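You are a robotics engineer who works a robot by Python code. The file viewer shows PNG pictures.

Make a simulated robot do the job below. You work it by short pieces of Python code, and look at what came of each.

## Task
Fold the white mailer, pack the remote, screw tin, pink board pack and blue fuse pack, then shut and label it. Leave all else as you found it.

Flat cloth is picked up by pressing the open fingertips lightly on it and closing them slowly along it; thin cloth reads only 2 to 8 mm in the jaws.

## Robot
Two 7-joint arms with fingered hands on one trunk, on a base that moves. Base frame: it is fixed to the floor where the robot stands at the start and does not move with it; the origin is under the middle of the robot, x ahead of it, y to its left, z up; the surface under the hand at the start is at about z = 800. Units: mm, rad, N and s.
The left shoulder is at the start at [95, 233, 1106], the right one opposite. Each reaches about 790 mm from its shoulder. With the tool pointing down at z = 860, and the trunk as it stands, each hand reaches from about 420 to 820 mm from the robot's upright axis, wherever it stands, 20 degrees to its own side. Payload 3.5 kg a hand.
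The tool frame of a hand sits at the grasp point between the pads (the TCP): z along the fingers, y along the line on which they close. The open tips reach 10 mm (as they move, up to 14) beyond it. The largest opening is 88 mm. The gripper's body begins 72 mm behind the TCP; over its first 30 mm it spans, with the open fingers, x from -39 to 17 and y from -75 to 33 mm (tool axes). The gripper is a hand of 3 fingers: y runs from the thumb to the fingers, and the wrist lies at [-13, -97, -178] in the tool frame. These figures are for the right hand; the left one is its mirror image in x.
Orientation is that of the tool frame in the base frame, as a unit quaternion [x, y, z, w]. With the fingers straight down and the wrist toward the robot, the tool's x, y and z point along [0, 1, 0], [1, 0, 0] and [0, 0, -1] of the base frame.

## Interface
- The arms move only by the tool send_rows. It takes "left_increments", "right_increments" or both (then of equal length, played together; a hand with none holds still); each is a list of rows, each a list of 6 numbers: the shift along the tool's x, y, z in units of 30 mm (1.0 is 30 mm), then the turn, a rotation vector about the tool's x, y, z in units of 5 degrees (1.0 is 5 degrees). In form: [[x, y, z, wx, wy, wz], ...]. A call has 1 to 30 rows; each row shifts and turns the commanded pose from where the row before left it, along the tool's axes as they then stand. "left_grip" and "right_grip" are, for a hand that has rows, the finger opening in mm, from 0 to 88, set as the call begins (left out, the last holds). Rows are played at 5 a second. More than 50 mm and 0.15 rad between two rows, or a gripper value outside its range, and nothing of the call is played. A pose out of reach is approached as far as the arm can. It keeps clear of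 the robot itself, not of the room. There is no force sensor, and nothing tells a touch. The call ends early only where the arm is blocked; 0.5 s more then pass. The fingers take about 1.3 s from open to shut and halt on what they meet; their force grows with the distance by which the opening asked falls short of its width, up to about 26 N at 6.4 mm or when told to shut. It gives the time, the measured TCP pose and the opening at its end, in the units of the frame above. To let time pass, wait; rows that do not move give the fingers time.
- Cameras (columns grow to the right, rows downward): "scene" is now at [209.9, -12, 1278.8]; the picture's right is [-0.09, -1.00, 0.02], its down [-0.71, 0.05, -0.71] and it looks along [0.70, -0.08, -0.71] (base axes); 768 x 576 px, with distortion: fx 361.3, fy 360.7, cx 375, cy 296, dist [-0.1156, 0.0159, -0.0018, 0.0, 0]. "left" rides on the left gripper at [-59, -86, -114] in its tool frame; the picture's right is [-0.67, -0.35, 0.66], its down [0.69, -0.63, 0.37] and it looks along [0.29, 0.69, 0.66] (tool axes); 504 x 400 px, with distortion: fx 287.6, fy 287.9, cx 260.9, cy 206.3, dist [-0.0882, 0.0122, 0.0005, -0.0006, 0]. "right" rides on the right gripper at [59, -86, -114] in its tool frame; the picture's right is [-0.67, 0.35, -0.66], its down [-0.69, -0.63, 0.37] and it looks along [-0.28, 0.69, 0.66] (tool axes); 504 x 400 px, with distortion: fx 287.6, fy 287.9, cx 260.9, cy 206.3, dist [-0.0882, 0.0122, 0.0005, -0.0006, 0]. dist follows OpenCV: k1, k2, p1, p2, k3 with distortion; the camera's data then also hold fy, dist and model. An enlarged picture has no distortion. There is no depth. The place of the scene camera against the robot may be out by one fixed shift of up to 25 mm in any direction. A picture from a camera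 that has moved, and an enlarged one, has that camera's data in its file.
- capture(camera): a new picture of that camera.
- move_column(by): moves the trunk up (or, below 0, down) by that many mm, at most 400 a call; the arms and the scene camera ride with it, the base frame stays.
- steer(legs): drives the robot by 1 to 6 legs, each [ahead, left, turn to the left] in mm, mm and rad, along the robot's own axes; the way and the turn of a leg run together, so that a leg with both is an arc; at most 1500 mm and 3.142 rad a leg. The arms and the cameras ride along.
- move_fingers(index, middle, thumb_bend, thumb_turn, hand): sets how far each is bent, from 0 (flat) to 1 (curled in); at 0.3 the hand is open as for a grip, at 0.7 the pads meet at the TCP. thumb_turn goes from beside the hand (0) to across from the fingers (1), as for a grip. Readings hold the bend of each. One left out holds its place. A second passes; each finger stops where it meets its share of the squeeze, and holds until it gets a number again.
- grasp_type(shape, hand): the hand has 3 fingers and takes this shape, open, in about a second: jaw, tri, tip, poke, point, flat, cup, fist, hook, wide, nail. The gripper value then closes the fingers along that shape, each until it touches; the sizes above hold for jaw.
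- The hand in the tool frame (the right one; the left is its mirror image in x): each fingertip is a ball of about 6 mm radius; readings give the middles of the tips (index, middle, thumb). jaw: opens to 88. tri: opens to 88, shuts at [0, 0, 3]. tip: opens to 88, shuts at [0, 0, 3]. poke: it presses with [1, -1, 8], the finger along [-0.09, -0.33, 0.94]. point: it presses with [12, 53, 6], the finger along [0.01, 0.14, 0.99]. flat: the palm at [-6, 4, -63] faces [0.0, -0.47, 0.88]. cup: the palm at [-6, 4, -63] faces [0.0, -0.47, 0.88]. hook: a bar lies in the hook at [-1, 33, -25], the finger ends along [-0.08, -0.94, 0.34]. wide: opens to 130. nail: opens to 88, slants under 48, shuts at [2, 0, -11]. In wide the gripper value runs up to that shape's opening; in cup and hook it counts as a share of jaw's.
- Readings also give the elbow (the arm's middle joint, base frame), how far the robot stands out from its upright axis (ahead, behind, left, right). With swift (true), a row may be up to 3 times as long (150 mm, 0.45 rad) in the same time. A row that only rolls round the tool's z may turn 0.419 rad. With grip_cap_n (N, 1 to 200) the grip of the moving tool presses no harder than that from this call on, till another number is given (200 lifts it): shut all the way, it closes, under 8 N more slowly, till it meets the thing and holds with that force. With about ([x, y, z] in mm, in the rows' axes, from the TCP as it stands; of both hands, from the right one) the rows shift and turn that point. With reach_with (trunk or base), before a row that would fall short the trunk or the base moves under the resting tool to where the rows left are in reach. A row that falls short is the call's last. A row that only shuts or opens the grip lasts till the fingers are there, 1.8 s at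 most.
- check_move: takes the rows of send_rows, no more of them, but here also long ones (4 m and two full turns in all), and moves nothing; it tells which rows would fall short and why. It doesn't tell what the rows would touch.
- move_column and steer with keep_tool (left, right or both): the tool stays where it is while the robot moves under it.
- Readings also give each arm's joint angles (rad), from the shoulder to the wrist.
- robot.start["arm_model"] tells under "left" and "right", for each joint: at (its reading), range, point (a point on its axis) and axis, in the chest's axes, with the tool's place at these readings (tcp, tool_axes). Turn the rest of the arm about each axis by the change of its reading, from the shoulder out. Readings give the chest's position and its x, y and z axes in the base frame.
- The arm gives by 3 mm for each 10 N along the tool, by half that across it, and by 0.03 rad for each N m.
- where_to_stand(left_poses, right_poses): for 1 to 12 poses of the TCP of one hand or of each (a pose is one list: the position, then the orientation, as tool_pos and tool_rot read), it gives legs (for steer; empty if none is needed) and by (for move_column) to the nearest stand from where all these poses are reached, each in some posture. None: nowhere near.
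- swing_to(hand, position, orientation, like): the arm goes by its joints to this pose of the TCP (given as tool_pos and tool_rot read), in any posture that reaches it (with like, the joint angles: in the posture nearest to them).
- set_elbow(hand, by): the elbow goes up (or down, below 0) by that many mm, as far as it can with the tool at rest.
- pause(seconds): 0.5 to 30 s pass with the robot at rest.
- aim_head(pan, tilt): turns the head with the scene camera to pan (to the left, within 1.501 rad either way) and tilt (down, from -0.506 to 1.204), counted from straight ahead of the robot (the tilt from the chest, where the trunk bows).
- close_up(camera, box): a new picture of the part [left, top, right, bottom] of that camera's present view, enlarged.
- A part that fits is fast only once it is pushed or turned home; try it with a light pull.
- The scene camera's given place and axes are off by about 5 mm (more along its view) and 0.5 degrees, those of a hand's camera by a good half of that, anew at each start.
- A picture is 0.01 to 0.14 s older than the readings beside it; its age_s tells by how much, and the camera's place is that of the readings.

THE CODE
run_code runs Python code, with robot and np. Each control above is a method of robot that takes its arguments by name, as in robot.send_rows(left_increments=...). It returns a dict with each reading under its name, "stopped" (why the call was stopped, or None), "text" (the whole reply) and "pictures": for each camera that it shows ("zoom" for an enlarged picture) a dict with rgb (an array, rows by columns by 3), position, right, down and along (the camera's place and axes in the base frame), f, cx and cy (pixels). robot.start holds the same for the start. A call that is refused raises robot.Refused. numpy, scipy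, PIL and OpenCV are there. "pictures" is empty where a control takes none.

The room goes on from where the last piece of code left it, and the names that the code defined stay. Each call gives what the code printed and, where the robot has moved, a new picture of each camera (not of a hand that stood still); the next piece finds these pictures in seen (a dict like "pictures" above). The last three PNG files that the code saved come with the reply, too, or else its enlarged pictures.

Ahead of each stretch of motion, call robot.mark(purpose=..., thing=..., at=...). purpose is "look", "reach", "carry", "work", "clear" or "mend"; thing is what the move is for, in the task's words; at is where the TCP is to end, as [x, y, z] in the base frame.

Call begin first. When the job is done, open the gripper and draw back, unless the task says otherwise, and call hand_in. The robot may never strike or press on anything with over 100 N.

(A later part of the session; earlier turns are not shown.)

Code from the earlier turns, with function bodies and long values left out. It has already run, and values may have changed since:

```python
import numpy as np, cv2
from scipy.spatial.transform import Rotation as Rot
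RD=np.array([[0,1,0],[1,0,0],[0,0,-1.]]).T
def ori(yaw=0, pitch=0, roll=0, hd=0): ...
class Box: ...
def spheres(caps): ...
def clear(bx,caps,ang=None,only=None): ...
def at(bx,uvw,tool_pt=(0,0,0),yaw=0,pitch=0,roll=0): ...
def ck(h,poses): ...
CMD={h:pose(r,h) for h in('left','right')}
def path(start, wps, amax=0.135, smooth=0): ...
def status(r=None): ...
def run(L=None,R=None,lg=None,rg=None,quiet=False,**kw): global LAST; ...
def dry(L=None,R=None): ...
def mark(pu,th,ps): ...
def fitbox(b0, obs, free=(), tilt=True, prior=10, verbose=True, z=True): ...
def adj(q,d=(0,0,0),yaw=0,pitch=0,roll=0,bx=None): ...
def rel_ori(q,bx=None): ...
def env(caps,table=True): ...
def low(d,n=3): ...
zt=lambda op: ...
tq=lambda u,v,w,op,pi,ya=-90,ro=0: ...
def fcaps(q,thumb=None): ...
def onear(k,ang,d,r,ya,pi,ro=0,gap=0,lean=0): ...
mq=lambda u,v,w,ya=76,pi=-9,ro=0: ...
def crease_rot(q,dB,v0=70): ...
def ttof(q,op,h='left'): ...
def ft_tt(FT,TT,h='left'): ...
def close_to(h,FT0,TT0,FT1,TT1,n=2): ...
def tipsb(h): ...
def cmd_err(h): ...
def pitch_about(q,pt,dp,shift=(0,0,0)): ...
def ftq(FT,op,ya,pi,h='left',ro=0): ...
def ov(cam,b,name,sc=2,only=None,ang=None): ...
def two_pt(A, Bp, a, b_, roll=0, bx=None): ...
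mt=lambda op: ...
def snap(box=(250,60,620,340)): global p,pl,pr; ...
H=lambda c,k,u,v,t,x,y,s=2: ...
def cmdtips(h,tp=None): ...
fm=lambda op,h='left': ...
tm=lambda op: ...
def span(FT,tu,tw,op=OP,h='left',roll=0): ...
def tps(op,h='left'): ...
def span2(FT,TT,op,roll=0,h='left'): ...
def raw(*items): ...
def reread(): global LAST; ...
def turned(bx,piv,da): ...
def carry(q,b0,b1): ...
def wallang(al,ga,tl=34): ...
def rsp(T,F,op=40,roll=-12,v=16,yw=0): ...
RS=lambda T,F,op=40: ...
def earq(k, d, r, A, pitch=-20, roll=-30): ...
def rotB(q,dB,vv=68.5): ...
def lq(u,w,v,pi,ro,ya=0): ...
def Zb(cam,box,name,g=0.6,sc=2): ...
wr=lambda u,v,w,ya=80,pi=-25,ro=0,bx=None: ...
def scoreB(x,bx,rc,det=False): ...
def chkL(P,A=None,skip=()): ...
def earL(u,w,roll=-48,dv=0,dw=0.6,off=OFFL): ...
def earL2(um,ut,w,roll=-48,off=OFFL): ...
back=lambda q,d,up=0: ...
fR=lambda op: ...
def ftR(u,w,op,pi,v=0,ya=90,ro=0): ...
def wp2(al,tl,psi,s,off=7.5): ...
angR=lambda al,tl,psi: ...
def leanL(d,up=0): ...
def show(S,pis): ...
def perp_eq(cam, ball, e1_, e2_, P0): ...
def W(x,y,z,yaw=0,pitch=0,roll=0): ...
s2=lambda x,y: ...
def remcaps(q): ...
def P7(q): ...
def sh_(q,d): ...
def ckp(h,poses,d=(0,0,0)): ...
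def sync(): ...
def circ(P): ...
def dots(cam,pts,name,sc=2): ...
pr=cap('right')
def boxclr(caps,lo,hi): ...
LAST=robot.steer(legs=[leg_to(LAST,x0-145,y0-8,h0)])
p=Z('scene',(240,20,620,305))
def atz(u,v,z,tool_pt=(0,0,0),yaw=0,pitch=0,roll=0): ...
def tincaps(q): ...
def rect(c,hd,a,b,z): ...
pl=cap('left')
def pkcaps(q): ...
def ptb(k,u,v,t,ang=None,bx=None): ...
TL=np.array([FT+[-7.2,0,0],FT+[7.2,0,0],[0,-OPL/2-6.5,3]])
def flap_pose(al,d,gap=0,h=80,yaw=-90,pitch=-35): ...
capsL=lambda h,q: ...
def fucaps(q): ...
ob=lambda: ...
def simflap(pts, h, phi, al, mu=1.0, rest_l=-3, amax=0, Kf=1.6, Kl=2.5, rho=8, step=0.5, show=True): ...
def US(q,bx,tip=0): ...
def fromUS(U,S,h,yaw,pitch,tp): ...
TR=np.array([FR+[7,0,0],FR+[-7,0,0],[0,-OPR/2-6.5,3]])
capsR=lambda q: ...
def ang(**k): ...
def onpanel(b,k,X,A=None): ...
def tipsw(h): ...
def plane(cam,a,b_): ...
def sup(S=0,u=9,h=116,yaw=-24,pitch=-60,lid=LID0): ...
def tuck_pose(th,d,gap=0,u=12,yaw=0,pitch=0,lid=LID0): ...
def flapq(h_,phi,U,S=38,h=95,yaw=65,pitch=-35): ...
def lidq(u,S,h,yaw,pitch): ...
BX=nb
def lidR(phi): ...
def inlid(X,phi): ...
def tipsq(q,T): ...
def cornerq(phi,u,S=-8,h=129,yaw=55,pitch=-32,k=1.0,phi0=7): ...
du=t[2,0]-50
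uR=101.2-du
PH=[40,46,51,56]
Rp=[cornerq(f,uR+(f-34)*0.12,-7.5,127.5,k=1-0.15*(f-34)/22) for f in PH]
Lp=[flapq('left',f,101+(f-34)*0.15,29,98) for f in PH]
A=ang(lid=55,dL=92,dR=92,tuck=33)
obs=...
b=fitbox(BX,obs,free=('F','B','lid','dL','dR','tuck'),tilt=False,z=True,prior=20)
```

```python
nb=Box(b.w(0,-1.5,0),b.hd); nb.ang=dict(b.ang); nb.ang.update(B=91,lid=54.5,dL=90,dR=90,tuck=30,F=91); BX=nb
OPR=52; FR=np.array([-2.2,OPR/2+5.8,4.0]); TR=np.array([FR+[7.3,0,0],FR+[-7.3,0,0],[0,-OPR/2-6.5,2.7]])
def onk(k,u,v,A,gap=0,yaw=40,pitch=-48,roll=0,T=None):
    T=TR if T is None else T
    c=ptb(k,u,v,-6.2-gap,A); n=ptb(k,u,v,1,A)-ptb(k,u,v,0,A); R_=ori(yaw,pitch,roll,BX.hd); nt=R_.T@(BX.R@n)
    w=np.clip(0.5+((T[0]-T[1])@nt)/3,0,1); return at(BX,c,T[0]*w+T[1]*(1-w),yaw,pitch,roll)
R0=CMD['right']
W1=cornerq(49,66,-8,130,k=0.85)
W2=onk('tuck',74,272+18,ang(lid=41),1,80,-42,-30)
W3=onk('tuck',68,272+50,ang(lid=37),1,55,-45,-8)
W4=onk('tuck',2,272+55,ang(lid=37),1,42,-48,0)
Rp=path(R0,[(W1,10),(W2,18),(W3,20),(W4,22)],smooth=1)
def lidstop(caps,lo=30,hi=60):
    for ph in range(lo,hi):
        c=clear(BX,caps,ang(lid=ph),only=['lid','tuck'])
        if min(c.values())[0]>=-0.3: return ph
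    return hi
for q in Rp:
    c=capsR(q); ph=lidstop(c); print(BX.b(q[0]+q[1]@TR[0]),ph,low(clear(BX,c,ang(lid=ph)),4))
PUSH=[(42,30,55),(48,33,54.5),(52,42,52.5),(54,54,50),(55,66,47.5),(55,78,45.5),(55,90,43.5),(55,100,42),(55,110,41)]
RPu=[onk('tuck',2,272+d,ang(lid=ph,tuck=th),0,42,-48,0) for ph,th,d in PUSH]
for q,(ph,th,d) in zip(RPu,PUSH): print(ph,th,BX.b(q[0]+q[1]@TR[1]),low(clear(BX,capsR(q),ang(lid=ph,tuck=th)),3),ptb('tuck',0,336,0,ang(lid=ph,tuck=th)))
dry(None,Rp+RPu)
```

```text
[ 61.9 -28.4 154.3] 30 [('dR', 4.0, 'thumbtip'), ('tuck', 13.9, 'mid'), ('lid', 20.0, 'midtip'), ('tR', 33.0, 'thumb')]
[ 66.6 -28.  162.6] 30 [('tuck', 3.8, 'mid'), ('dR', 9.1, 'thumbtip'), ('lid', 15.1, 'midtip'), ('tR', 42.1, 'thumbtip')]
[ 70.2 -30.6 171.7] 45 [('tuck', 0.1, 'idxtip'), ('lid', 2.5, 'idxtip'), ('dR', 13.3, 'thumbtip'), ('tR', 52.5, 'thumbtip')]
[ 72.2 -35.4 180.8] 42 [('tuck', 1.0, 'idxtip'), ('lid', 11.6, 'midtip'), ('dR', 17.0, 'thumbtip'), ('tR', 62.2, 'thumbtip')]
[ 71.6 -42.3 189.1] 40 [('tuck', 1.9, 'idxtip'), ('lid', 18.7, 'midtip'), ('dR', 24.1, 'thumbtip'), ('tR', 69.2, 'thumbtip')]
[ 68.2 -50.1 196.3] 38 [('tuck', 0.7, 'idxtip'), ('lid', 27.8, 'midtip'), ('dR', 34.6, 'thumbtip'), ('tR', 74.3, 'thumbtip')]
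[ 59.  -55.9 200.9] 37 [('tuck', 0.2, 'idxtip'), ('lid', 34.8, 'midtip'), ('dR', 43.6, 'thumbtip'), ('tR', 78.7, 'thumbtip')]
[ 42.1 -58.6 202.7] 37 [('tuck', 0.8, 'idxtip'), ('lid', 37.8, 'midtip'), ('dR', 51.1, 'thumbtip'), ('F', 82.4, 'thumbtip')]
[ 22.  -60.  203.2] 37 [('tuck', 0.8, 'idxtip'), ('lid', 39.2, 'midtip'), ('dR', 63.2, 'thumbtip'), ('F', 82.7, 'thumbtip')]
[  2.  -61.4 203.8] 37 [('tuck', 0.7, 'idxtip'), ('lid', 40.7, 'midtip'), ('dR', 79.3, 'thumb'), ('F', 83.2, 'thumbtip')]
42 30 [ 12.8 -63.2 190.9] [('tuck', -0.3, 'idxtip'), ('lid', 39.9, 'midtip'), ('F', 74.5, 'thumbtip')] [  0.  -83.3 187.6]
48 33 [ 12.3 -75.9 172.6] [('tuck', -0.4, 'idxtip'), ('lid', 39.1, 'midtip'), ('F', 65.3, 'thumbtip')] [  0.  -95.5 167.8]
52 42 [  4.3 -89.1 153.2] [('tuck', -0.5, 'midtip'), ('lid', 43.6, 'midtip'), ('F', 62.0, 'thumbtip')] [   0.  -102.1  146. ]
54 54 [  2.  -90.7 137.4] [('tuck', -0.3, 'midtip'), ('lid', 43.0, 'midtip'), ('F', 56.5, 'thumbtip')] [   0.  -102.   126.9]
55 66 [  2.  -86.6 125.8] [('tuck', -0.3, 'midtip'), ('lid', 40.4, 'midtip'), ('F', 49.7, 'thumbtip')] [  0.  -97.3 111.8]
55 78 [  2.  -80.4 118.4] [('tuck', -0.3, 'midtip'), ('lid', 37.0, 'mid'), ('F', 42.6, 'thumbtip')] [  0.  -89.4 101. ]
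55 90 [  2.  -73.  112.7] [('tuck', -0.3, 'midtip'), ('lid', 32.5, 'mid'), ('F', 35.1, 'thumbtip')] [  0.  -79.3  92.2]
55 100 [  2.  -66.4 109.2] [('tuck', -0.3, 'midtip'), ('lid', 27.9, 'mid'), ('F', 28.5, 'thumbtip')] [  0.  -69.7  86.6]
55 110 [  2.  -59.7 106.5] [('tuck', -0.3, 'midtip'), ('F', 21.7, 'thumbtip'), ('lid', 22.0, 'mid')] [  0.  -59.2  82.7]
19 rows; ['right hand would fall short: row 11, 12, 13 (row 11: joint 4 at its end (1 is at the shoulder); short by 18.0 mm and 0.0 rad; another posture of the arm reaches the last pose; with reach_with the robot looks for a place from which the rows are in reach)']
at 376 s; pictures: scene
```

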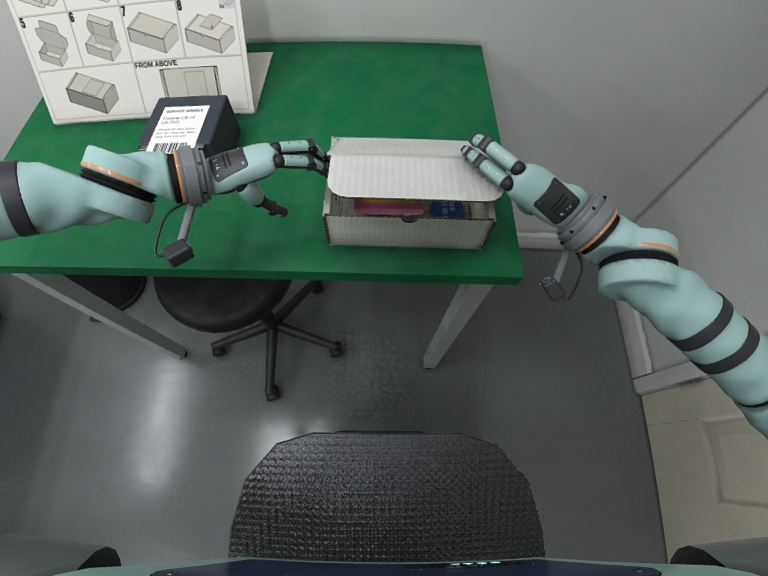

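```python
YP,PP=57,-45
W3=onk('tuck',68,272+52,ang(lid=37),1,62,-44,-8)
W4=onk('tuck',2,272+55,ang(lid=37),1,YP,PP,0)
Rp=path(R0,[(W1,10),(W2,18),(W3,20),(W4,22)],smooth=1)
for q in Rp[2:]:
    c=capsR(q); ph=lidstop(c); print(BX.b(q[0]+q[1]@TR[0]),ph,low(clear(BX,c,ang(lid=ph)),3))
RPu=[onk('tuck',2,272+d,ang(lid=ph,tuck=th),0,YP,PP,0) for ph,th,d in PUSH]
def backq(u,gap,w=50,yaw=-105,pitch=-20): return at(BX,(u,70.3+6.5+gap,w),TL[0],yaw,pitch)
Lb=backq(2,1.5)
for q,(ph,th,d) in zip(RPu,PUSH):
    c=capsR(q); A=ang(lid=ph,tuck=th); print(ph,th,low(clear(BX,c,A),3),low(clear(BX,[x for x in c if 'thumb' in x[0] or 'the' in x[0] or 'palm' in x[0]],A),1))
L0=CMD['left']
Lp=path(L0,[(adj(L0,(-22,2,2)),11),(at(BX,(-150,40,100),TL[0],-80,-28),32),(at(BX,(-120,105,70),TL[0],-100,-22),32),(backq(-25,16,54),35),(Lb,12)],smooth=1)
print(len(Lp),len(Rp))
for q in Lp:
    c=capsL('left',q); print(BX.b(q[0]+q[1]@TL[0]),low(clear(BX,c,ang(lid=35)),2),low(env(c),2))
dry(Lp,Rp+RPu)
```

```text
[ 69.8 -30.1 170.4] 46 [('tuck', 1.1, 'idxtip'), ('lid', 2.2, 'idxtip'), ('dR', 12.8, 'thumbtip')]
[ 71.9 -34.7 179.3] 42 [('tuck', -0.2, 'idxtip'), ('lid', 10.3, 'midtip'), ('dR', 16.2, 'thumbtip')]
[ 71.8 -42.  188.2] 40 [('tuck', 1.1, 'idxtip'), ('lid', 17.8, 'midtip'), ('dR', 23.0, 'thumbtip')]
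[ 68.5 -50.9 196.2] 38 [('tuck', 0.4, 'idxtip'), ('lid', 27.9, 'midtip'), ('dR', 33.3, 'thumbtip')]
[ 58.9 -57.3 201.4] 37 [('tuck', 0.0, 'idxtip'), ('lid', 35.3, 'midtip'), ('dR', 41.5, 'thumbtip')]
[ 42.  -59.7 203.1] 37 [('tuck', 0.7, 'idxtip'), ('lid', 37.8, 'midtip'), ('dR', 46.7, 'thumbtip')]
[ 22.  -60.6 203.4] 37 [('tuck', 0.7, 'idxtip'), ('lid', 38.3, 'midtip'), ('dR', 55.8, 'thumbtip')]
[  2.  -61.4 203.8] 37 [('tuck', 0.7, 'idxtip'), ('lid', 38.8, 'midtip'), ('dR', 68.6, 'thumb')]
42 30 [('tuck', -0.3, 'idxtip'), ('lid', 37.9, 'midtip'), ('dR', 71.7, 'thumb')] [('tuck', 17.2, 'thenar')]
48 33 [('tuck', -0.3, 'idxtip'), ('lid', 36.4, 'midtip'), ('F', 62.2, 'thumbtip')] [('tuck', 17.9, 'thenar')]
52 42 [('tuck', -0.5, 'midtip'), ('lid', 44.0, 'midtip'), ('F', 58.9, 'thumbtip')] [('tuck', 27.8, 'thenar')]
54 54 [('tuck', -0.3, 'midtip'), ('lid', 43.0, 'midtip'), ('F', 52.0, 'thumbtip')] [('tuck', 30.0, 'thenar')]
55 66 [('tuck', -0.3, 'midtip'), ('lid', 39.5, 'mid'), ('F', 44.4, 'thumbtip')] [('tuck', 29.5, 'thumb')]
55 78 [('tuck', -0.3, 'midtip'), ('lid', 35.2, 'mid'), ('F', 37.0, 'thumbtip')] [('tuck', 29.0, 'thumb')]
55 90 [('tuck', -0.3, 'midtip'), ('lid', 29.3, 'mid'), ('F', 29.4, 'thumbtip')] [('tuck', 29.0, 'thumb')]
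55 100 [('tuck', -0.3, 'midtip'), ('F', 22.7, 'thumbtip'), ('lid', 23.0, 'mid')] [('F', 22.7, 'thumbtip')]
55 110 [('tuck', -0.3, 'midtip'), ('F', 16.0, 'thumbtip'), ('lid', 17.0, 'mid')] [('F', 16.0, 'thumbtip')]
13 10
[-113.1  -27.3  102.3] [('dL', 7.1, 'idxtip'), ('tL', 24.2, 'idxtip')] [('table', 51.5, 'thumbtip'), ('label', 93.5, 'wrist')]
[-123.4  -20.6  102.7] [('dL', 17.4, 'idxtip'), ('tL', 27.9, 'idxtip')] [('table', 52.7, 'thumbtip'), ('label', 85.4, 'wrist')]
[-133.2   -2.1  102.1] [('dL', 27.2, 'idxtip'), ('tL', 32.8, 'idxtip')] [('table', 54.4, 'thumbtip'), ('label', 67.6, 'wrist')]
[-141.3   22.8  100.1] [('dL', 35.3, 'idxtip'), ('oL', 36.9, 'idxtip')] [('table', 55.5, 'thumbtip'), ('label', 55.5, 'wrist')]
[-142.6   47.2   94.9] [('oL', 34.6, 'idxtip'), ('tL', 35.0, 'idxtip')] [('disp', 42.5, 'thumb'), ('table', 53.4, 'thumbtip')]
[-135.2   70.6   85.9] [('oL', 23.5, 'idxtip'), ('tL', 24.3, 'idxtip')] [('label', 39.4, 'cam'), ('table', 47.1, 'thumbtip')]
[-121.9   90.2   75.9] [('oL', 17.4, 'idxtip'), ('B', 20.3, 'idxtip')] [('label', 33.9, 'cam'), ('disp', 36.2, 'cam')]
[-100.2   99.5   67.8] [('B', 22.6, 'idxtip'), ('lid', 23.1, 'idxtip')] [('disp', 31.8, 'cam'), ('table', 33.4, 'thumbtip')]
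[-69.8  98.6  61.6] [('B', 21.6, 'idxtip'), ('lid', 22.3, 'idx')] [('table', 28.3, 'thumbtip'), ('disp', 38.9, 'cam')]
[-40.4  94.1  56.6] [('B', 17.1, 'idxtip'), ('lid', 18.3, 'idx')] [('table', 24.1, 'thumbtip'), ('disp', 58.0, 'cam')]
[-20.4  89.1  53.4] [('B', 12.0, 'idxtip'), ('lid', 13.7, 'idx')] [('table', 21.3, 'thumbtip'), ('disp', 74.1, 'cam')]
[-8.2 83.8 51.5] [('B', 6.6, 'idxtip'), ('lid', 8.5, 'idx')] [('table', 19.5, 'thumbtip'), ('disp', 84.4, 'cam')]
[ 2.  78.3 50. ] [('B', 1.1, 'idxtip'), ('lid', 3.3, 'idx')] [('table', 18.0, 'thumbtip'), ('disp', 93.1, 'cam')]
19 rows; ['left hand would fall short: row 8, 9 (row 8: the arm is stretched; short by 5.0 mm and 0.017 rad; the last pose is in reach with the trunk moved by -100.0 mm; with reach_with the robot looks for a place from which the rows are in reach)']
at 376 s; pictures: scene
```

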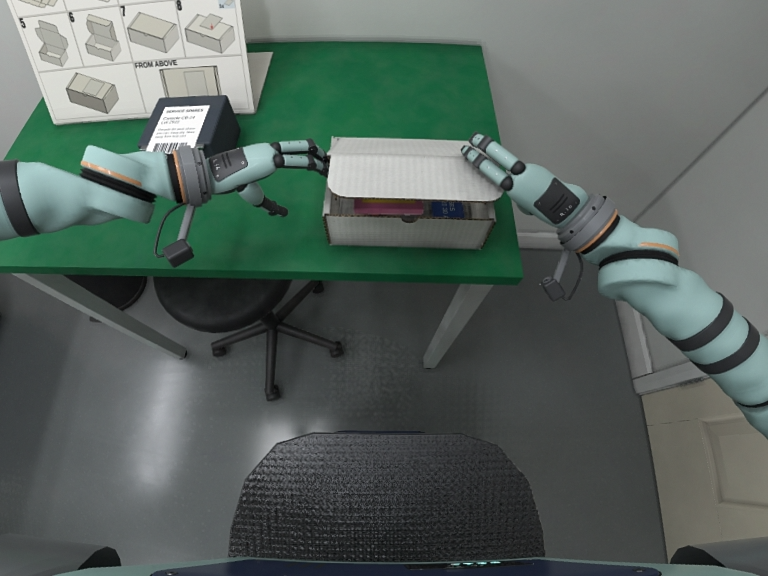

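```python
import inspect
print(status())
```

```text
left uvw [-136.3  -41.1   83.3] err [-0.2 -2.2  1.6] rot(deg) [-0.2  0.3 -0.1] open 68.5 [0.39, 0.39, 0.39, 0.98] tips [[-4.7, 40.6, 2.7], [10.6, 40.1, 3.7], [0.1, -40.8, 2.6]]
right uvw [ 81.8 -29.4 129.3] err [-1.2 -0.5  1. ] rot(deg) [ 0.  -0.3  0.2] open 45.7 [0.48, 0.5, 0.49, 1.0] tips [[5.4, 29.9, 3.8], [-9.1, 28.0, 2.9], [-0.8, -30.8, 2.0]]
t 375.7 stopped None chest [38.5, -546.6, 1094.0]
None
at 376 s; pictures: none, as the robot has not moved
```

```python
snap((240,50,620,335))
print(BX.o,BX.hd,BX.ang)
print('PUSH',PUSH,'OPR',OPR,YP,PP)
def show(ps,T=None):
    for q in ps:
        e=Rot.from_matrix(BX.R.T@q[1]@RD.T).as_euler('ZYX',degrees=True)
        print(np.round(BX.b(q[0]),1),np.round(e,1))
print('Rp');show(Rp);print('RPu');show(RPu);print('Lp');show(Lp)
print('CMD');show([CMD['left'],CMD['right']])
print(TL,TR)
```

```text
[ 525.5 -585.   802. ] -2.158840034807136 {'oL': 90, 'tL': 90, 'iL': 90, 'F': 91, 'B': 91, 'eBR': np.float64(87.40612908682458), 'eFR': 87, 'lid': 54.5, 'dR': 90, 'oR': 90, 'eFL': 90, 'eBL': 90, 'tR': 90, 'iR': 90, 'dL': 90, 'tuck': 30}
PUSH [(42, 30, 55), (48, 33, 54.5), (52, 42, 52.5), (54, 54, 50), (55, 66, 47.5), (55, 78, 45.5), (55, 90, 43.5), (55, 100, 42), (55, 110, 41)] OPR 52 57 -45
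Rp
[ 88.4 -27.3 135.5] [-176.5  -45.9  -57.3]
[ 93.2 -27.8 143.6] [179.8 -45.6 -51.1]
[ 96.9 -31.2 152.7] [175.6 -44.5 -42.7]
[ 99.2 -37.  161.9] [171.  -43.4 -33.5]
[ 98.7 -46.1 170.5] [165.1 -43.4 -24.4]
[ 94.5 -57.2 177.9] [158.1 -43.9 -15.4]
[ 84.1 -65.3 182.6] [152.7 -44.2  -8.6]
[ 66.7 -68.5 184. ] [150.1 -44.5  -4.9]
[ 46.4 -69.7 184. ] [148.5 -44.7  -2.5]
[ 26.  -70.9 184.1] [147. -45.   0.]
RPu
[ 26.  -82.4 171.3] [147. -45.   0.]
[ 26.  -94.7 153. ] [147. -45.   0.]
[  19.2 -111.2  133.6] [147. -45.   0.]
[  18.1 -112.5  117.7] [147. -45.   0.]
[  18.1 -108.4  106.1] [147. -45.   0.]
[  18.1 -102.1   98.7] [147. -45.   0.]
[ 18.1 -94.7  93. ] [147. -45.   0.]
[ 18.1 -88.1  89.5] [147. -45.   0.]
[ 18.1 -81.4  86.8] [147. -45.   0.]
Lp
[-146.7  -37.9   82.7] [ 25.6 -35.   -0. ]
[-157.5  -30.4   83.5] [ 24.1 -34.4   0.1]
[-168.5   -9.5   84.1] [ 19.8 -32.5   0.3]
[-178.    18.9   83.8] [ 13.8 -29.9   0.3]
[-180.1   47.4   80.2] [  7.4 -27.4   0.3]
[-173.    75.3   72.6] [  0.5 -25.2   0.3]
[-159.3   99.1   63.9] [ -5.9 -23.2   0.2]
[-137.1  111.2   56.7] [-10.3 -21.8   0.1]
[-106.4  111.9   51.1] [-12.6 -20.9   0. ]
[-76.7 108.4  46.5] [-14.1 -20.4   0. ]
[-56.6 103.9  43.5] [-14.8 -20.1   0. ]
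[-44.3  98.6  41.7] [-15. -20.  -0.]
[-34.2  93.2  40.1] [-15. -20.  -0.]
CMD
[-136.1  -38.8   81.7] [ 25.6 -35.   -0. ]
[ 83.  -28.9 128.3] [-173.2  -45.7  -61.6]
[[ -5.   39.8   4. ]
 [  9.4  39.8   4. ]
 [  0.  -40.5   3. ]] [[  5.1  31.8   4. ]
 [ -9.5  31.8   4. ]
 [  0.  -32.5   2.7]]
at 376 s; pictures: z1.png, z2.png, z3.png
```

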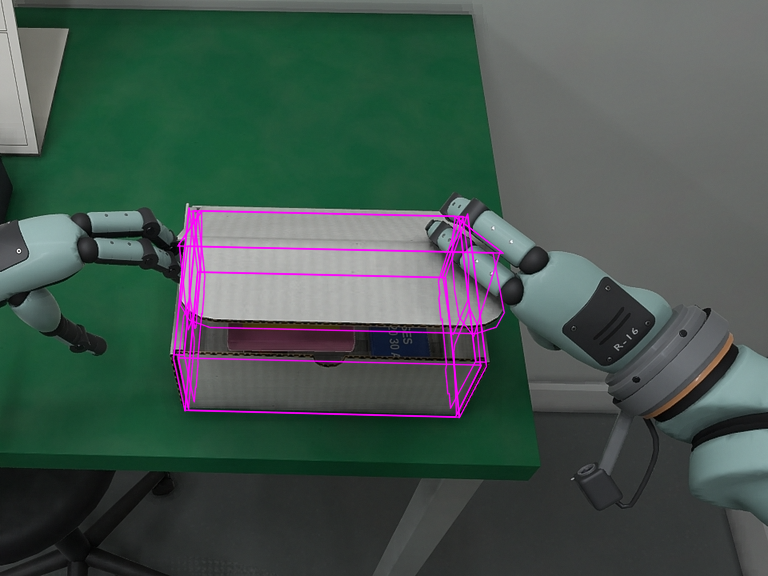

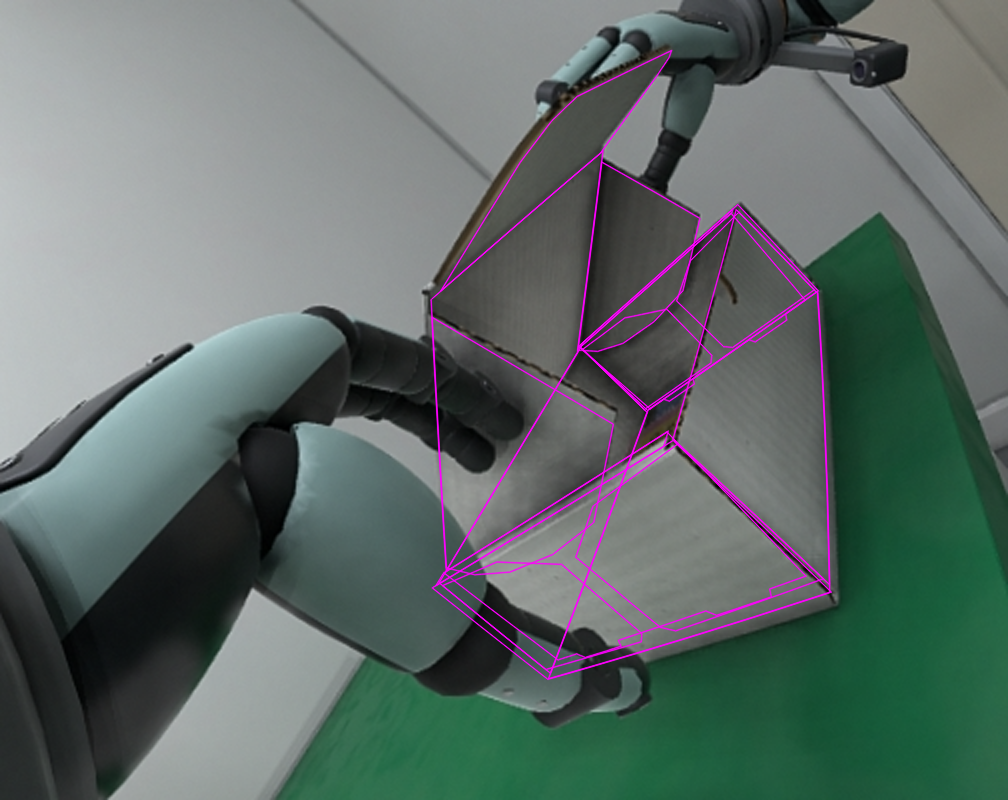

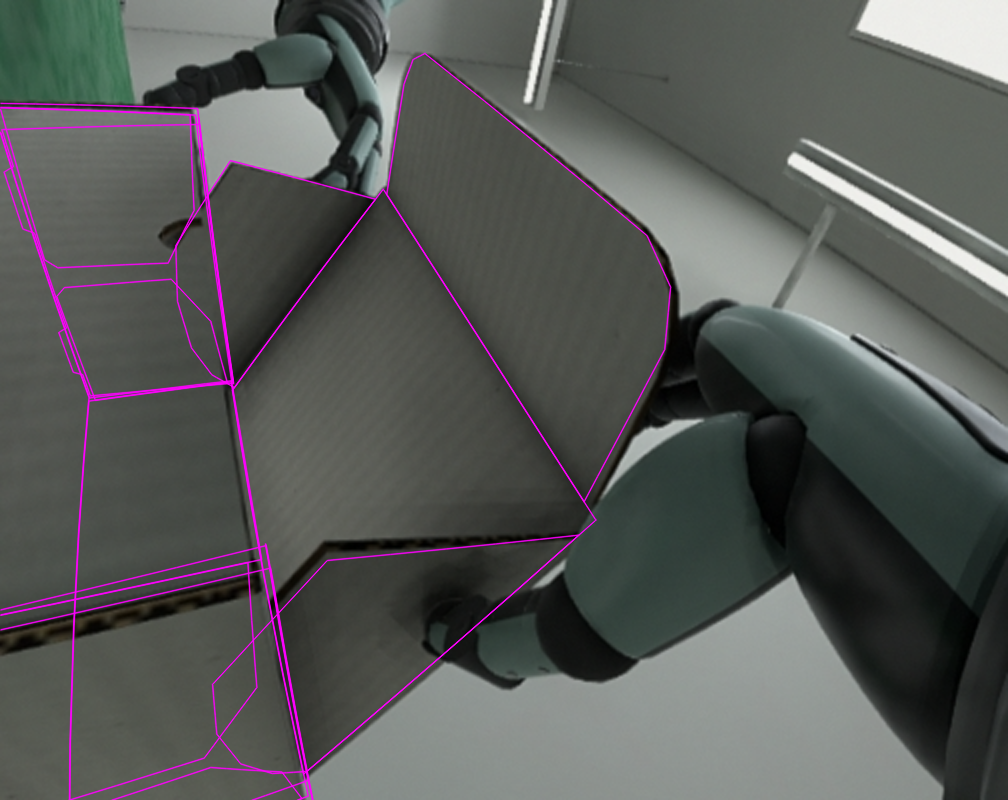

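```python
A37=ang(lid=37)
for yaw in (-88,-92,-96,-100):
    q=backq(2,1.5,50,yaw,-20); c=capsL('left',q)
    P,r,n=spheres(c); Pb=BX.b(P)
    d={}
    for nm in set(n):
        m=np.array([x==nm for x in n]); 
        cc=[x for x in c if x[-1]==nm] if isinstance(c[0][-1],str) else [x for x in c if x[0]==nm]
        d[nm]=min(clear(BX,cc,A37).values())[0]
    wr=q[0]+q[1]@np.array([13,-97,-178])
    print(yaw,np.round(BX.b(q[0])),sorted(d.items(),key=lambda x:x[1])[:6],low(env(c),2),round(np.linalg.norm(wr-[95,-313,1106])))
```

```text
-88 [-37.  82.  40.] [('thumb', 0.5), ('idx', 1.0), ('idxtip', 1.1), ('thenar', 1.5), ('thumbtip', 3.0), ('midtip', 15.5)] [('table', 18.0, 'thumbtip'), ('disp', 92.0, 'wrist')] 550
-92 [-37.  85.  40.] [('idx', 1.1), ('idxtip', 1.1), ('thenar', 6.3), ('thumb', 6.6), ('thumbtip', 8.3), ('midtip', 15.5)] [('table', 18.0, 'thumbtip'), ('disp', 93.2, 'wrist')] 563
-96 [-36.  87.  40.] [('idxtip', 1.1), ('idx', 1.3), ('thenar', 11.1), ('thumb', 12.6), ('thumbtip', 13.6), ('midtip', 15.5)] [('table', 18.0, 'thumbtip'), ('disp', 95.1, 'wrist')] 576
-100 [-35.  90.  40.] [('idxtip', 1.1), ('idx', 1.4), ('midtip', 15.3), ('mid', 15.9), ('thenar', 16.2), ('thumb', 18.2)] [('table', 18.0, 'thumbtip'), ('disp', 95.6, 'cam')] 589
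at 376 s; pictures: none, as the robot has not moved
```

```python
YB=-93
qB=backq(2,1.5,50,YB,-20)
tl=lambda u,v,w,yaw,pitch: at(BX,(u,v,w),TL[0],yaw,pitch)
print(BX.b(CMD['left'][0]+CMD['left'][1]@TL[0]))
Lp=path(CMD['left'],[(tl(-120,-16,106,-67,-34),14),(tl(-126,40,96,-78,-28),30),(tl(-120,88,72,-88,-23),30),(tl(-70,86,54,-92,-20),32),(tl(-20,82,50,YB,-20),28),(qB,14)],smooth=2)
for q in Lp:
    c=capsL('left',q)
    print(np.round(BX.b(q[0])),low(clear(BX,c,ang(lid=54.5)),1),low(clear(BX,c,ang(lid=30)),1),low(env(c),1),round(np.linalg.norm(q[0]+q[1]@np.array([13,-97,-178])-[95,-313,1106])))
for q in Rp+RPu[:1]:
    c=capsR(q); ph=lidstop(c); print(np.round(BX.b(q[0])),ph,low(clear(BX,c,ang(lid=ph)),3))
dry(Lp,Rp)
print(ck('right',Rp+RPu))
```

```text
[-102.5  -28.3  101.3]
[-146.  -28.   84.] [('dL', 5.5, 'idxtip')] [('dL', 5.5, 'idxtip')] [('table', 53.3, 'thumbtip')] 380
[-154.  -11.   84.] [('dL', 12.5, 'idxtip')] [('dL', 12.5, 'idxtip')] [('table', 54.6, 'thumbtip')] 404
[-159.   13.   82.] [('dL', 16.4, 'idxtip')] [('dL', 16.4, 'idxtip')] [('table', 53.8, 'thumbtip')] 439
[-160.   40.   77.] [('dL', 17.4, 'idxtip')] [('dL', 17.1, 'idxtip')] [('table', 50.0, 'thumbtip')] 479
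[-157.   65.   69.] [('oL', 8.6, 'idxtip')] [('oL', 8.6, 'idxtip')] [('table', 43.3, 'thumbtip')] 517
[-145.   83.   59.] [('oL', 2.5, 'idxtip')] [('oL', 2.5, 'idxtip')] [('table', 35.2, 'thumbtip')] 544
[-123.   90.   51.] [('B', 8.0, 'idx')] [('B', 8.0, 'idx')] [('table', 27.8, 'thumbtip')] 558
[-97.  91.  45.] [('B', 7.7, 'idx')] [('B', 7.7, 'idx')] [('table', 22.5, 'thumbtip')] 564
[-72.  89.  42.] [('B', 5.6, 'idx')] [('B', 5.6, 'idx')] [('table', 19.6, 'thumbtip')] 565
[-52.  88.  41.] [('B', 3.4, 'idxtip')] [('B', 3.4, 'idxtip')] [('table', 18.4, 'thumbtip')] 566
[-36.  85.  40.] [('B', 1.1, 'idxtip')] [('B', 1.1, 'idxtip')] [('table', 18.0, 'thumbtip')] 566
[ 88. -27. 136.] 30 [('dR', 3.8, 'thumbtip'), ('tuck', 14.3, 'mid'), ('lid', 20.2, 'midtip')]
[ 93. -28. 144.] 30 [('tuck', 4.8, 'mid'), ('dR', 8.7, 'thumbtip'), ('lid', 15.3, 'midtip')]
[ 97. -31. 153.] 46 [('tuck', 1.1, 'idxtip'), ('lid', 2.2, 'idxtip'), ('dR', 12.8, 'thumbtip')]
[ 99. -37. 162.] 42 [('tuck', -0.2, 'idxtip'), ('lid', 10.3, 'midtip'), ('dR', 16.2, 'thumbtip')]
[ 99. -46. 171.] 40 [('tuck', 1.1, 'idxtip'), ('lid', 17.8, 'midtip'), ('dR', 23.0, 'thumbtip')]
[ 95. -57. 178.] 38 [('tuck', 0.4, 'idxtip'), ('lid', 27.9, 'midtip'), ('dR', 33.3, 'thumbtip')]
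[ 84. -65. 183.] 37 [('tuck', 0.0, 'idxtip'), ('lid', 35.3, 'midtip'), ('dR', 41.5, 'thumbtip')]
[ 67. -69. 184.] 37 [('tuck', 0.7, 'idxtip'), ('lid', 37.8, 'midtip'), ('dR', 46.7, 'thumbtip')]
[ 46. -70. 184.] 37 [('tuck', 0.7, 'idxtip'), ('lid', 38.3, 'midtip'), ('dR', 55.8, 'thumbtip')]
[ 26. -71. 184.] 37 [('tuck', 0.7, 'idxtip'), ('lid', 38.8, 'midtip'), ('dR', 68.6, 'thumb')]
[ 26. -82. 171.] 30 [('tuck', 2.3, 'mid'), ('lid', 53.1, 'midtip'), ('dR', 71.1, 'thumb')]
11 rows; ['every row is in reach']
every row is in reach
at 376 s; pictures: scene
```

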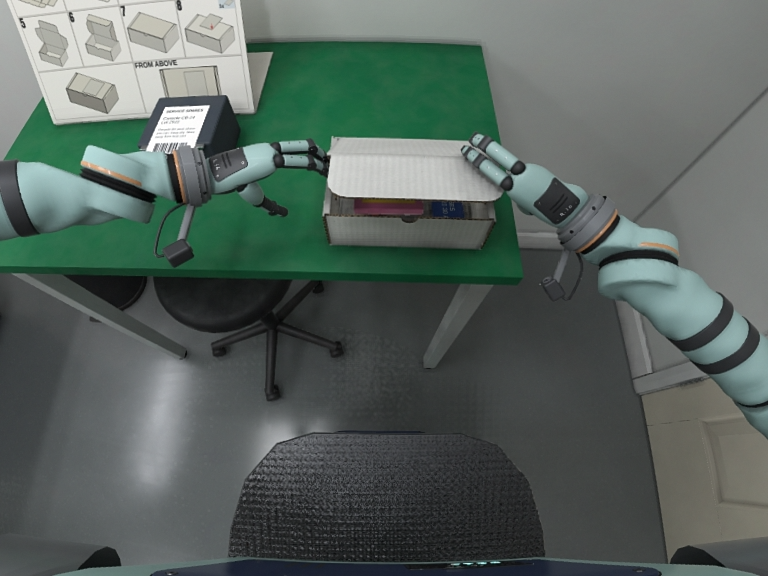

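```python
qB=backq(2,2.5,50,YB,-20)
Lp=path(CMD['left'],[(tl(-120,-16,106,-67,-34),14),(tl(-130,42,96,-78,-28),32),(tl(-126,94,74,-87,-23),32),(tl(-72,88,54,-91,-20),32),(tl(-20,83,50,YB,-20),28),(qB,14)],smooth=2)
print([min(clear(BX,capsL('left',q),ang(lid=45)).values())[0] for q in Lp])
dry(Lp,Rp)
mark('reach','white mailer (tuck flap; left hand behind the back wall)',Rp[-1])
run(Lp,Rp,rg=OPR)
snap((240,50,620,335))
```

```text
[5.9, 13.6, 18.8, 20.4, 10.7, 7.5, 11.4, 9.7, 7.0, 4.5, 2.1]
11 rows; ['every row is in reach']
left uvw [-35.6  85.3  40.9] err [ 0.8 -1.   0.8] rot(deg) [-0.1  0.2 -0.2] open 69.1 [0.39, 0.39, 0.39, 0.98] tips [[-5.5, 40.4, 3.5], [10.6, 40.1, 3.7], [0.1, -40.8, 2.6]]
right uvw [ 24.7 -70.7 183. ] err [-1.3  0.2 -1.1] rot(deg) [-0.3 -0.   0.1] open 51.1 [0.46, 0.48, 0.47, 1.0] tips [[4.8, 33.1, 2.6], [-8.6, 31.4, 3.1], [0.7, -32.7, 2.0]]
t 378.6 stopped None chest [40.2, -549.3, 1093.8]
at 379 s; pictures: scene, right, left, z1.png, z2.png, z3.png
```

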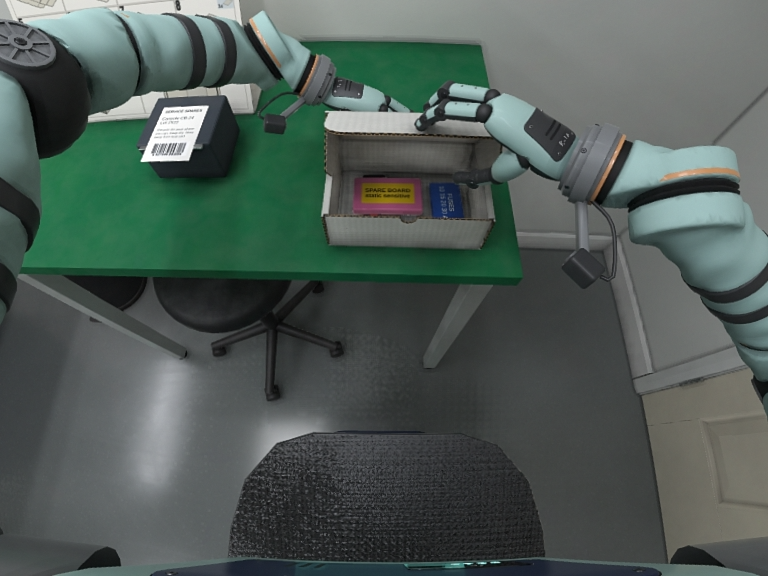

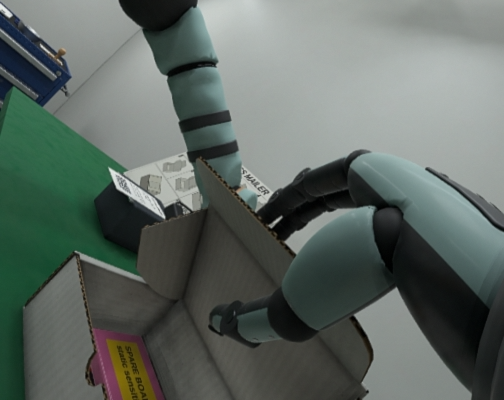

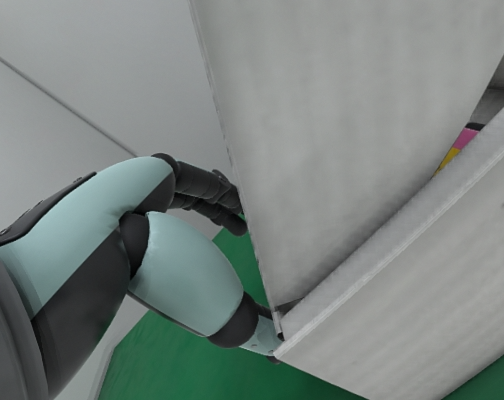

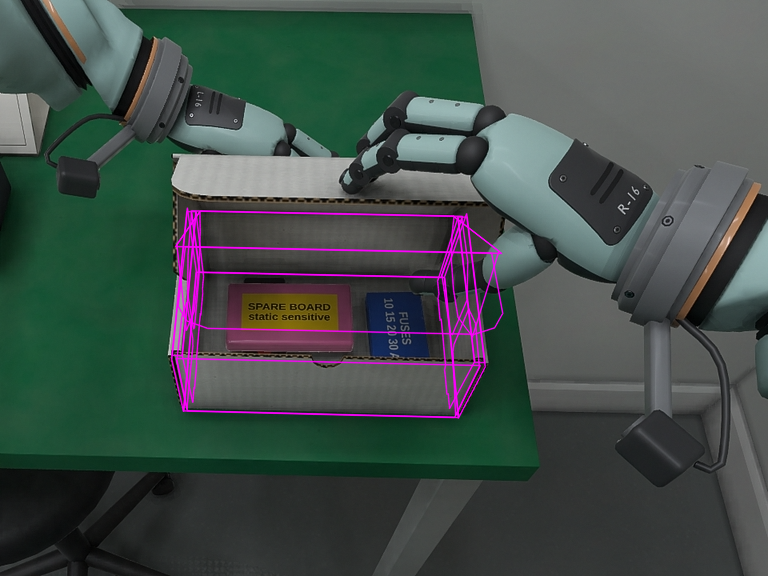

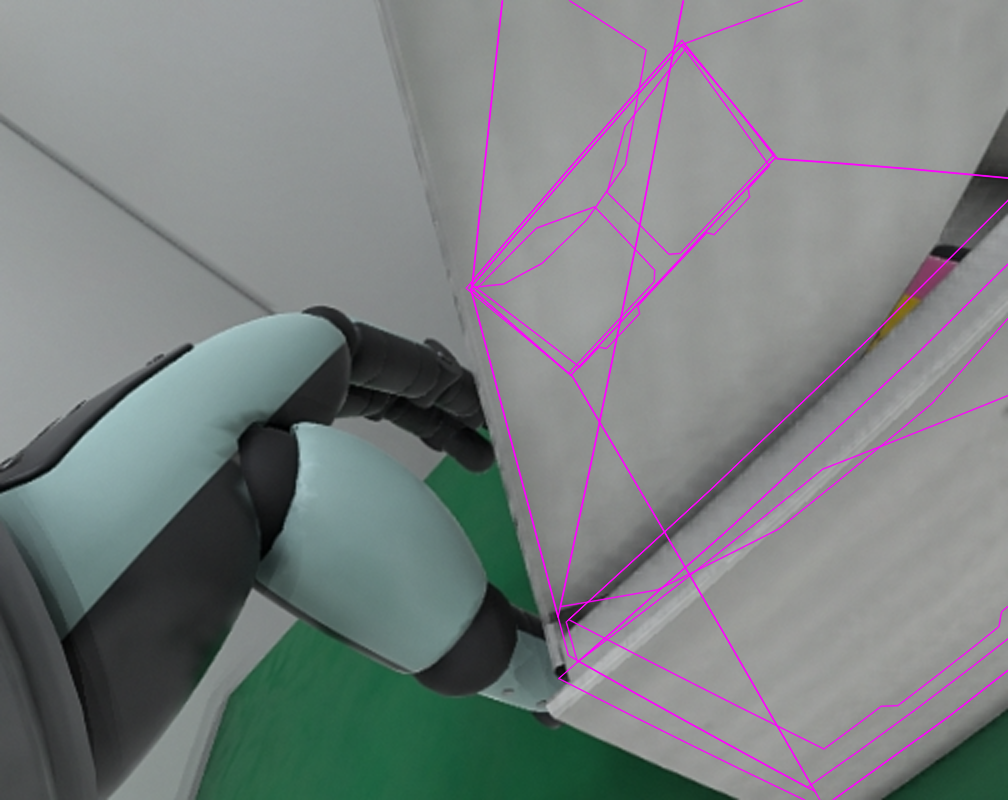

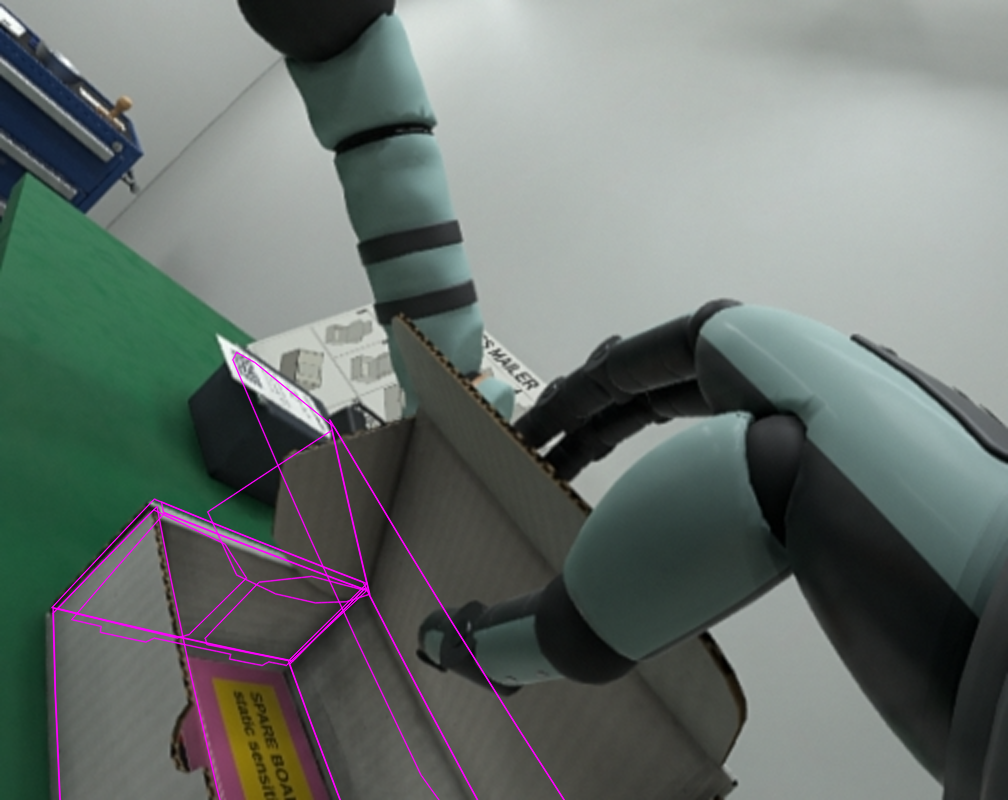

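```python
obs=[H(pr,'lid',-98,272,1.5,415,420),H(pr,'lid',98,272,1.5,733,783),H(pr,'F',-105,-138,1.5,155,505),H(pr,'oL',-108,-70.5,0,48,612),H(pr,'tuck',-74,336,1.5,402,316),
     H(p,'F',-105,-138,1.5,171,350,1),H(p,'F',105,-138,1.5,488,359,1),H(p,'oL',-108,-70.5,0,183,411,1),H(p,'oR',108,-70.5,0,461,417,1),H(p,'tuck',-74,336,1.5,212,198,1),H(p,'lid',-98,272,1.5,177,157,1)]
b0=Box(BX.o,BX.hd); b0.ang=ang(lid=37)
b1=fitbox(b0,obs,free=('lid','tuck'),tilt=False,z=False,prior=30)
ov(p,b1,'z1.png',1); ov(pr,b1,'z2.png'); ov(pl,b1,'z3.png')
print(onpanel(b1,'tuck',tipsw('right'))-[0,272,0]); print(b1.b(tipsw('left')))
```

```text
o [ 526.3 -586.7  802. ] rel [1.7 0.8 0. ] hd -1.7 tilt [0. 0. 0.] {'oL': 90.0, 'tL': 90.0, 'iL': 90.0, 'F': 91.0, 'B': 91.0, 'eBR': 87.4, 'eFR': 87.0, 'lid': 35.7, 'dR': 90.0, 'oR': 90.0, 'eFL': 90.0, 'eBL': 90.0, 'tR': 90.0, 'iR': 90.0, 'dL': 90.0, 'tuck': 28.9}
res [8.1 0.8 2.5 2.8 3.  8.2 5.  0.8 1.6 3.8 5.3]
[[-1.3 57.4 -2.8]
 [ 6.8 46.9 -5.7]
 [40.2 58.9 48.5]]
[[  2.1  76.8  51.3]
 [  2.9  92.9  51. ]
 [-74.1  87.2  24.6]]
at 379 s; pictures: z1.png, z2.png, z3.png
```

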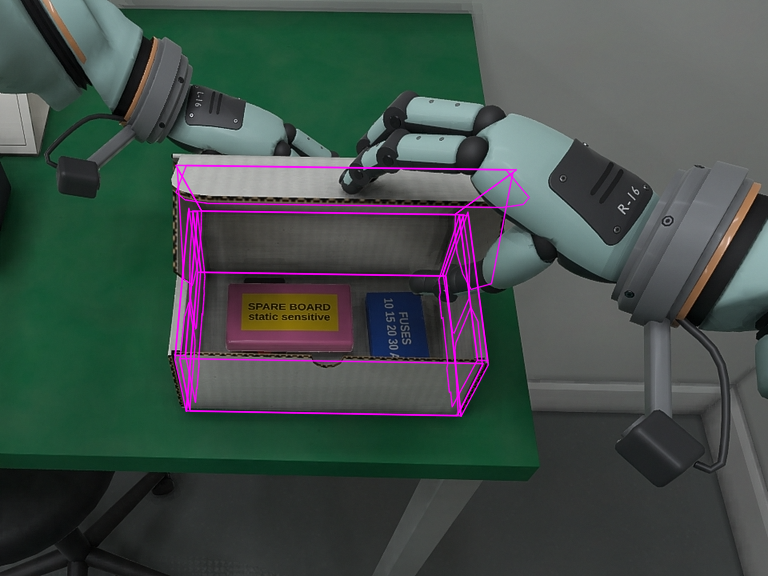

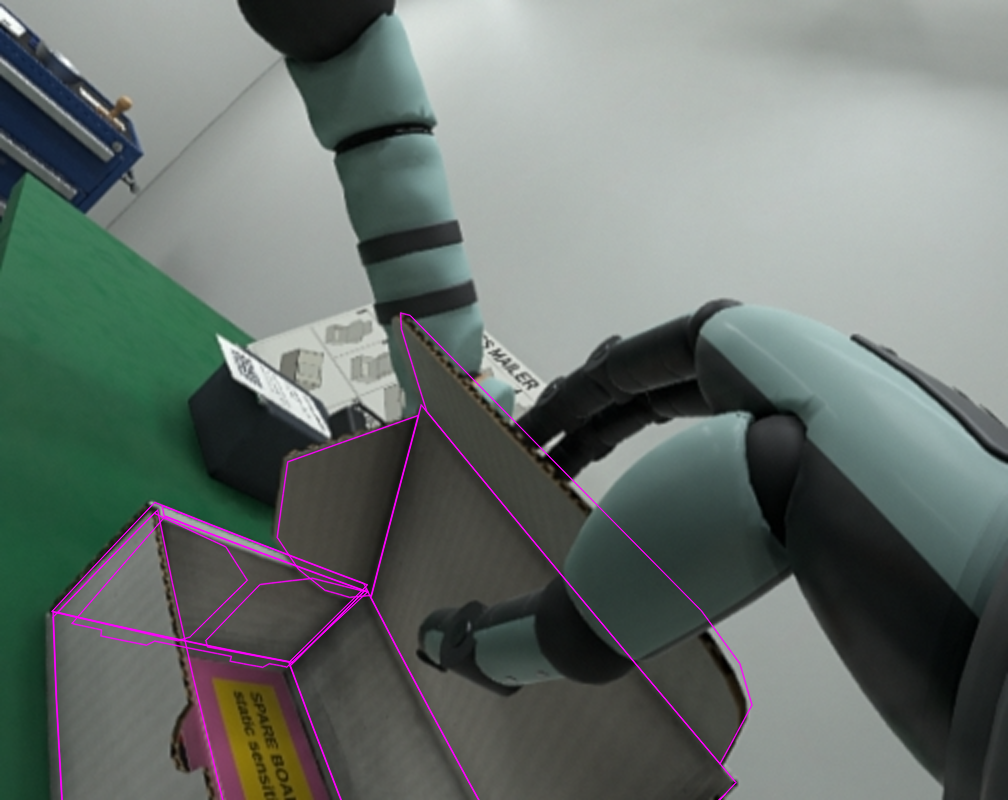

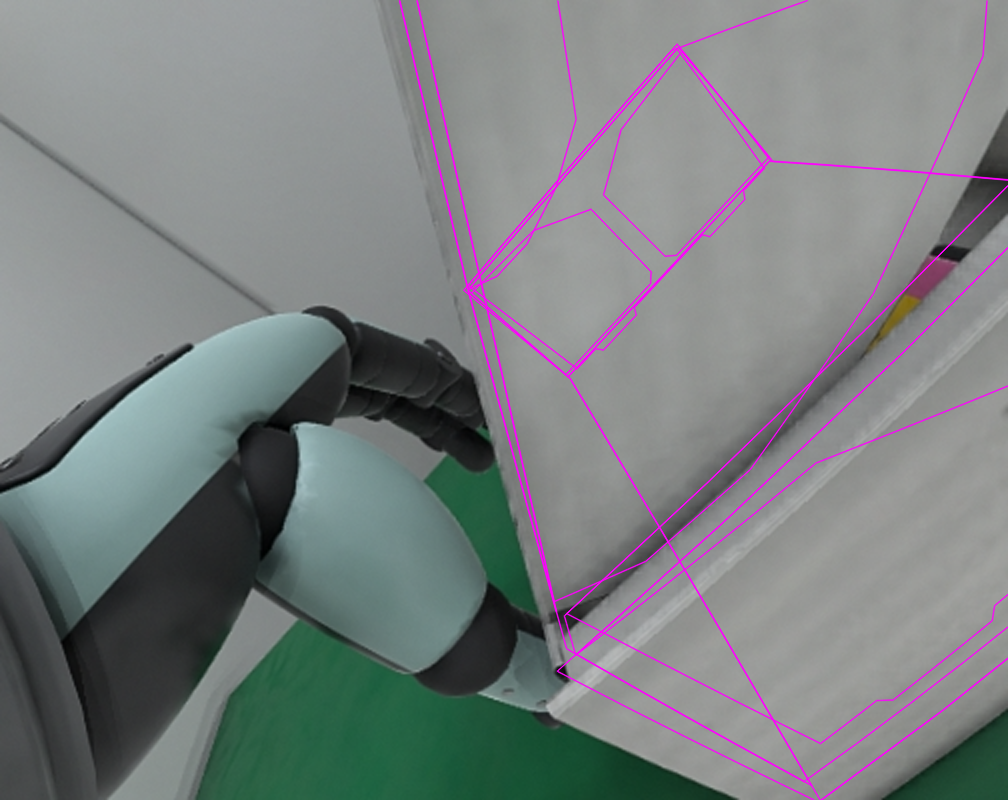

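```python
BX.ang['lid']=35; BX.ang['tuck']=31
for q,(ph,th,d) in zip(RPu,PUSH):
    c=capsR(q); print((ph,th),low(clear(BX,c,ang(lid=ph,tuck=th)),4), low(clear(BX,c,ang(lid=ph+3,tuck=th-12)),3), low(env(c),1))
    print('    tips',np.round(BX.b(tipsq(q,TR))).tolist())
```

```text
(42, 30) [('tuck', -0.3, 'idxtip'), ('lid', 37.9, 'midtip'), ('dR', 71.7, 'thumb'), ('F', 73.9, 'thumbtip')] [('tuck', -2.4, 'idxtip'), ('lid', 37.0, 'midtip'), ('dR', 71.8, 'thumb')] [('table', 140.9, 'thumbtip')]
    tips [[2.0, -73.0, 191.0], [10.0, -61.0, 191.0], [44.0, -94.0, 146.0]]
(48, 33) [('tuck', -0.3, 'idxtip'), ('lid', 36.4, 'midtip'), ('F', 62.2, 'thumbtip'), ('dR', 75.2, 'thumb')] [('tuck', -2.4, 'idxtip'), ('lid', 35.0, 'midtip'), ('F', 62.2, 'thumbtip')] [('table', 122.6, 'thumbtip')]
    tips [[2.0, -85.0, 173.0], [10.0, -73.0, 173.0], [44.0, -106.0, 128.0]]
(52, 42) [('tuck', -0.5, 'midtip'), ('lid', 44.0, 'midtip'), ('F', 58.9, 'thumbtip'), ('iR', 84.8, 'thumb')] [('tuck', -3.4, 'idxtip'), ('lid', 40.9, 'midtip'), ('F', 58.9, 'thumbtip')] [('table', 103.6, 'thumbtip')]
    tips [[-5.0, -102.0, 153.0], [3.0, -89.0, 153.0], [37.0, -123.0, 109.0]]
(54, 54) [('tuck', -0.3, 'midtip'), ('lid', 43.0, 'midtip'), ('F', 52.0, 'thumbtip'), ('tR', 79.9, 'thumb')] [('tuck', -3.1, 'midtip'), ('lid', 38.7, 'midtip'), ('F', 52.0, 'thumbtip')] [('table', 88.0, 'thumbtip')]
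    tips [[-6.0, -103.0, 137.0], [2.0, -91.0, 137.0], [36.0, -124.0, 93.0]]
(55, 66) [('tuck', -0.3, 'midtip'), ('lid', 39.5, 'mid'), ('F', 44.4, 'thumbtip'), ('iR', 73.3, 'thumb')] [('tuck', -3.9, 'midtip'), ('lid', 34.9, 'mid'), ('F', 44.4, 'thumbtip')] [('table', 76.0, 'thumbtip')]
    tips [[-6.0, -99.0, 126.0], [2.0, -87.0, 126.0], [36.0, -120.0, 81.0]]
(55, 78) [('tuck', -0.3, 'midtip'), ('lid', 35.2, 'mid'), ('F', 37.0, 'thumbtip'), ('iR', 66.8, 'thumb')] [('tuck', -4.8, 'midtip'), ('lid', 30.1, 'mid'), ('F', 37.0, 'thumbtip')] [('table', 68.3, 'thumbtip')]
    tips [[-6.0, -93.0, 118.0], [2.0, -80.0, 118.0], [36.0, -114.0, 74.0]]
(55, 90) [('tuck', -0.3, 'midtip'), ('lid', 29.3, 'mid'), ('F', 29.4, 'thumbtip'), ('iR', 60.4, 'thumb')] [('tuck', -5.9, 'midtip'), ('lid', 24.4, 'mid'), ('F', 29.4, 'thumbtip')] [('table', 62.6, 'thumbtip')]
    tips [[-6.0, -85.0, 113.0], [2.0, -73.0, 113.0], [36.0, -106.0, 68.0]]
(55, 100) [('tuck', -0.3, 'midtip'), ('F', 22.7, 'thumbtip'), ('lid', 23.0, 'mid'), ('iR', 55.2, 'thumb')] [('tuck', -6.5, 'midtip'), ('lid', 18.8, 'mid'), ('F', 22.7, 'thumbtip')] [('table', 59.1, 'thumbtip')]
    tips [[-6.0, -79.0, 109.0], [2.0, -66.0, 109.0], [36.0, -100.0, 65.0]]
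(55, 110) [('tuck', -0.3, 'midtip'), ('F', 16.0, 'thumbtip'), ('lid', 17.0, 'mid'), ('iR', 50.1, 'thumb')] [('tuck', -6.5, 'midtip'), ('lid', 12.3, 'mid'), ('F', 16.0, 'thumbtip')] [('table', 56.5, 'thumbtip')]
    tips [[-6.0, -72.0, 107.0], [2.0, -60.0, 107.0], [36.0, -93.0, 62.0]]
at 379 s; pictures: none, as the robot has not moved
```

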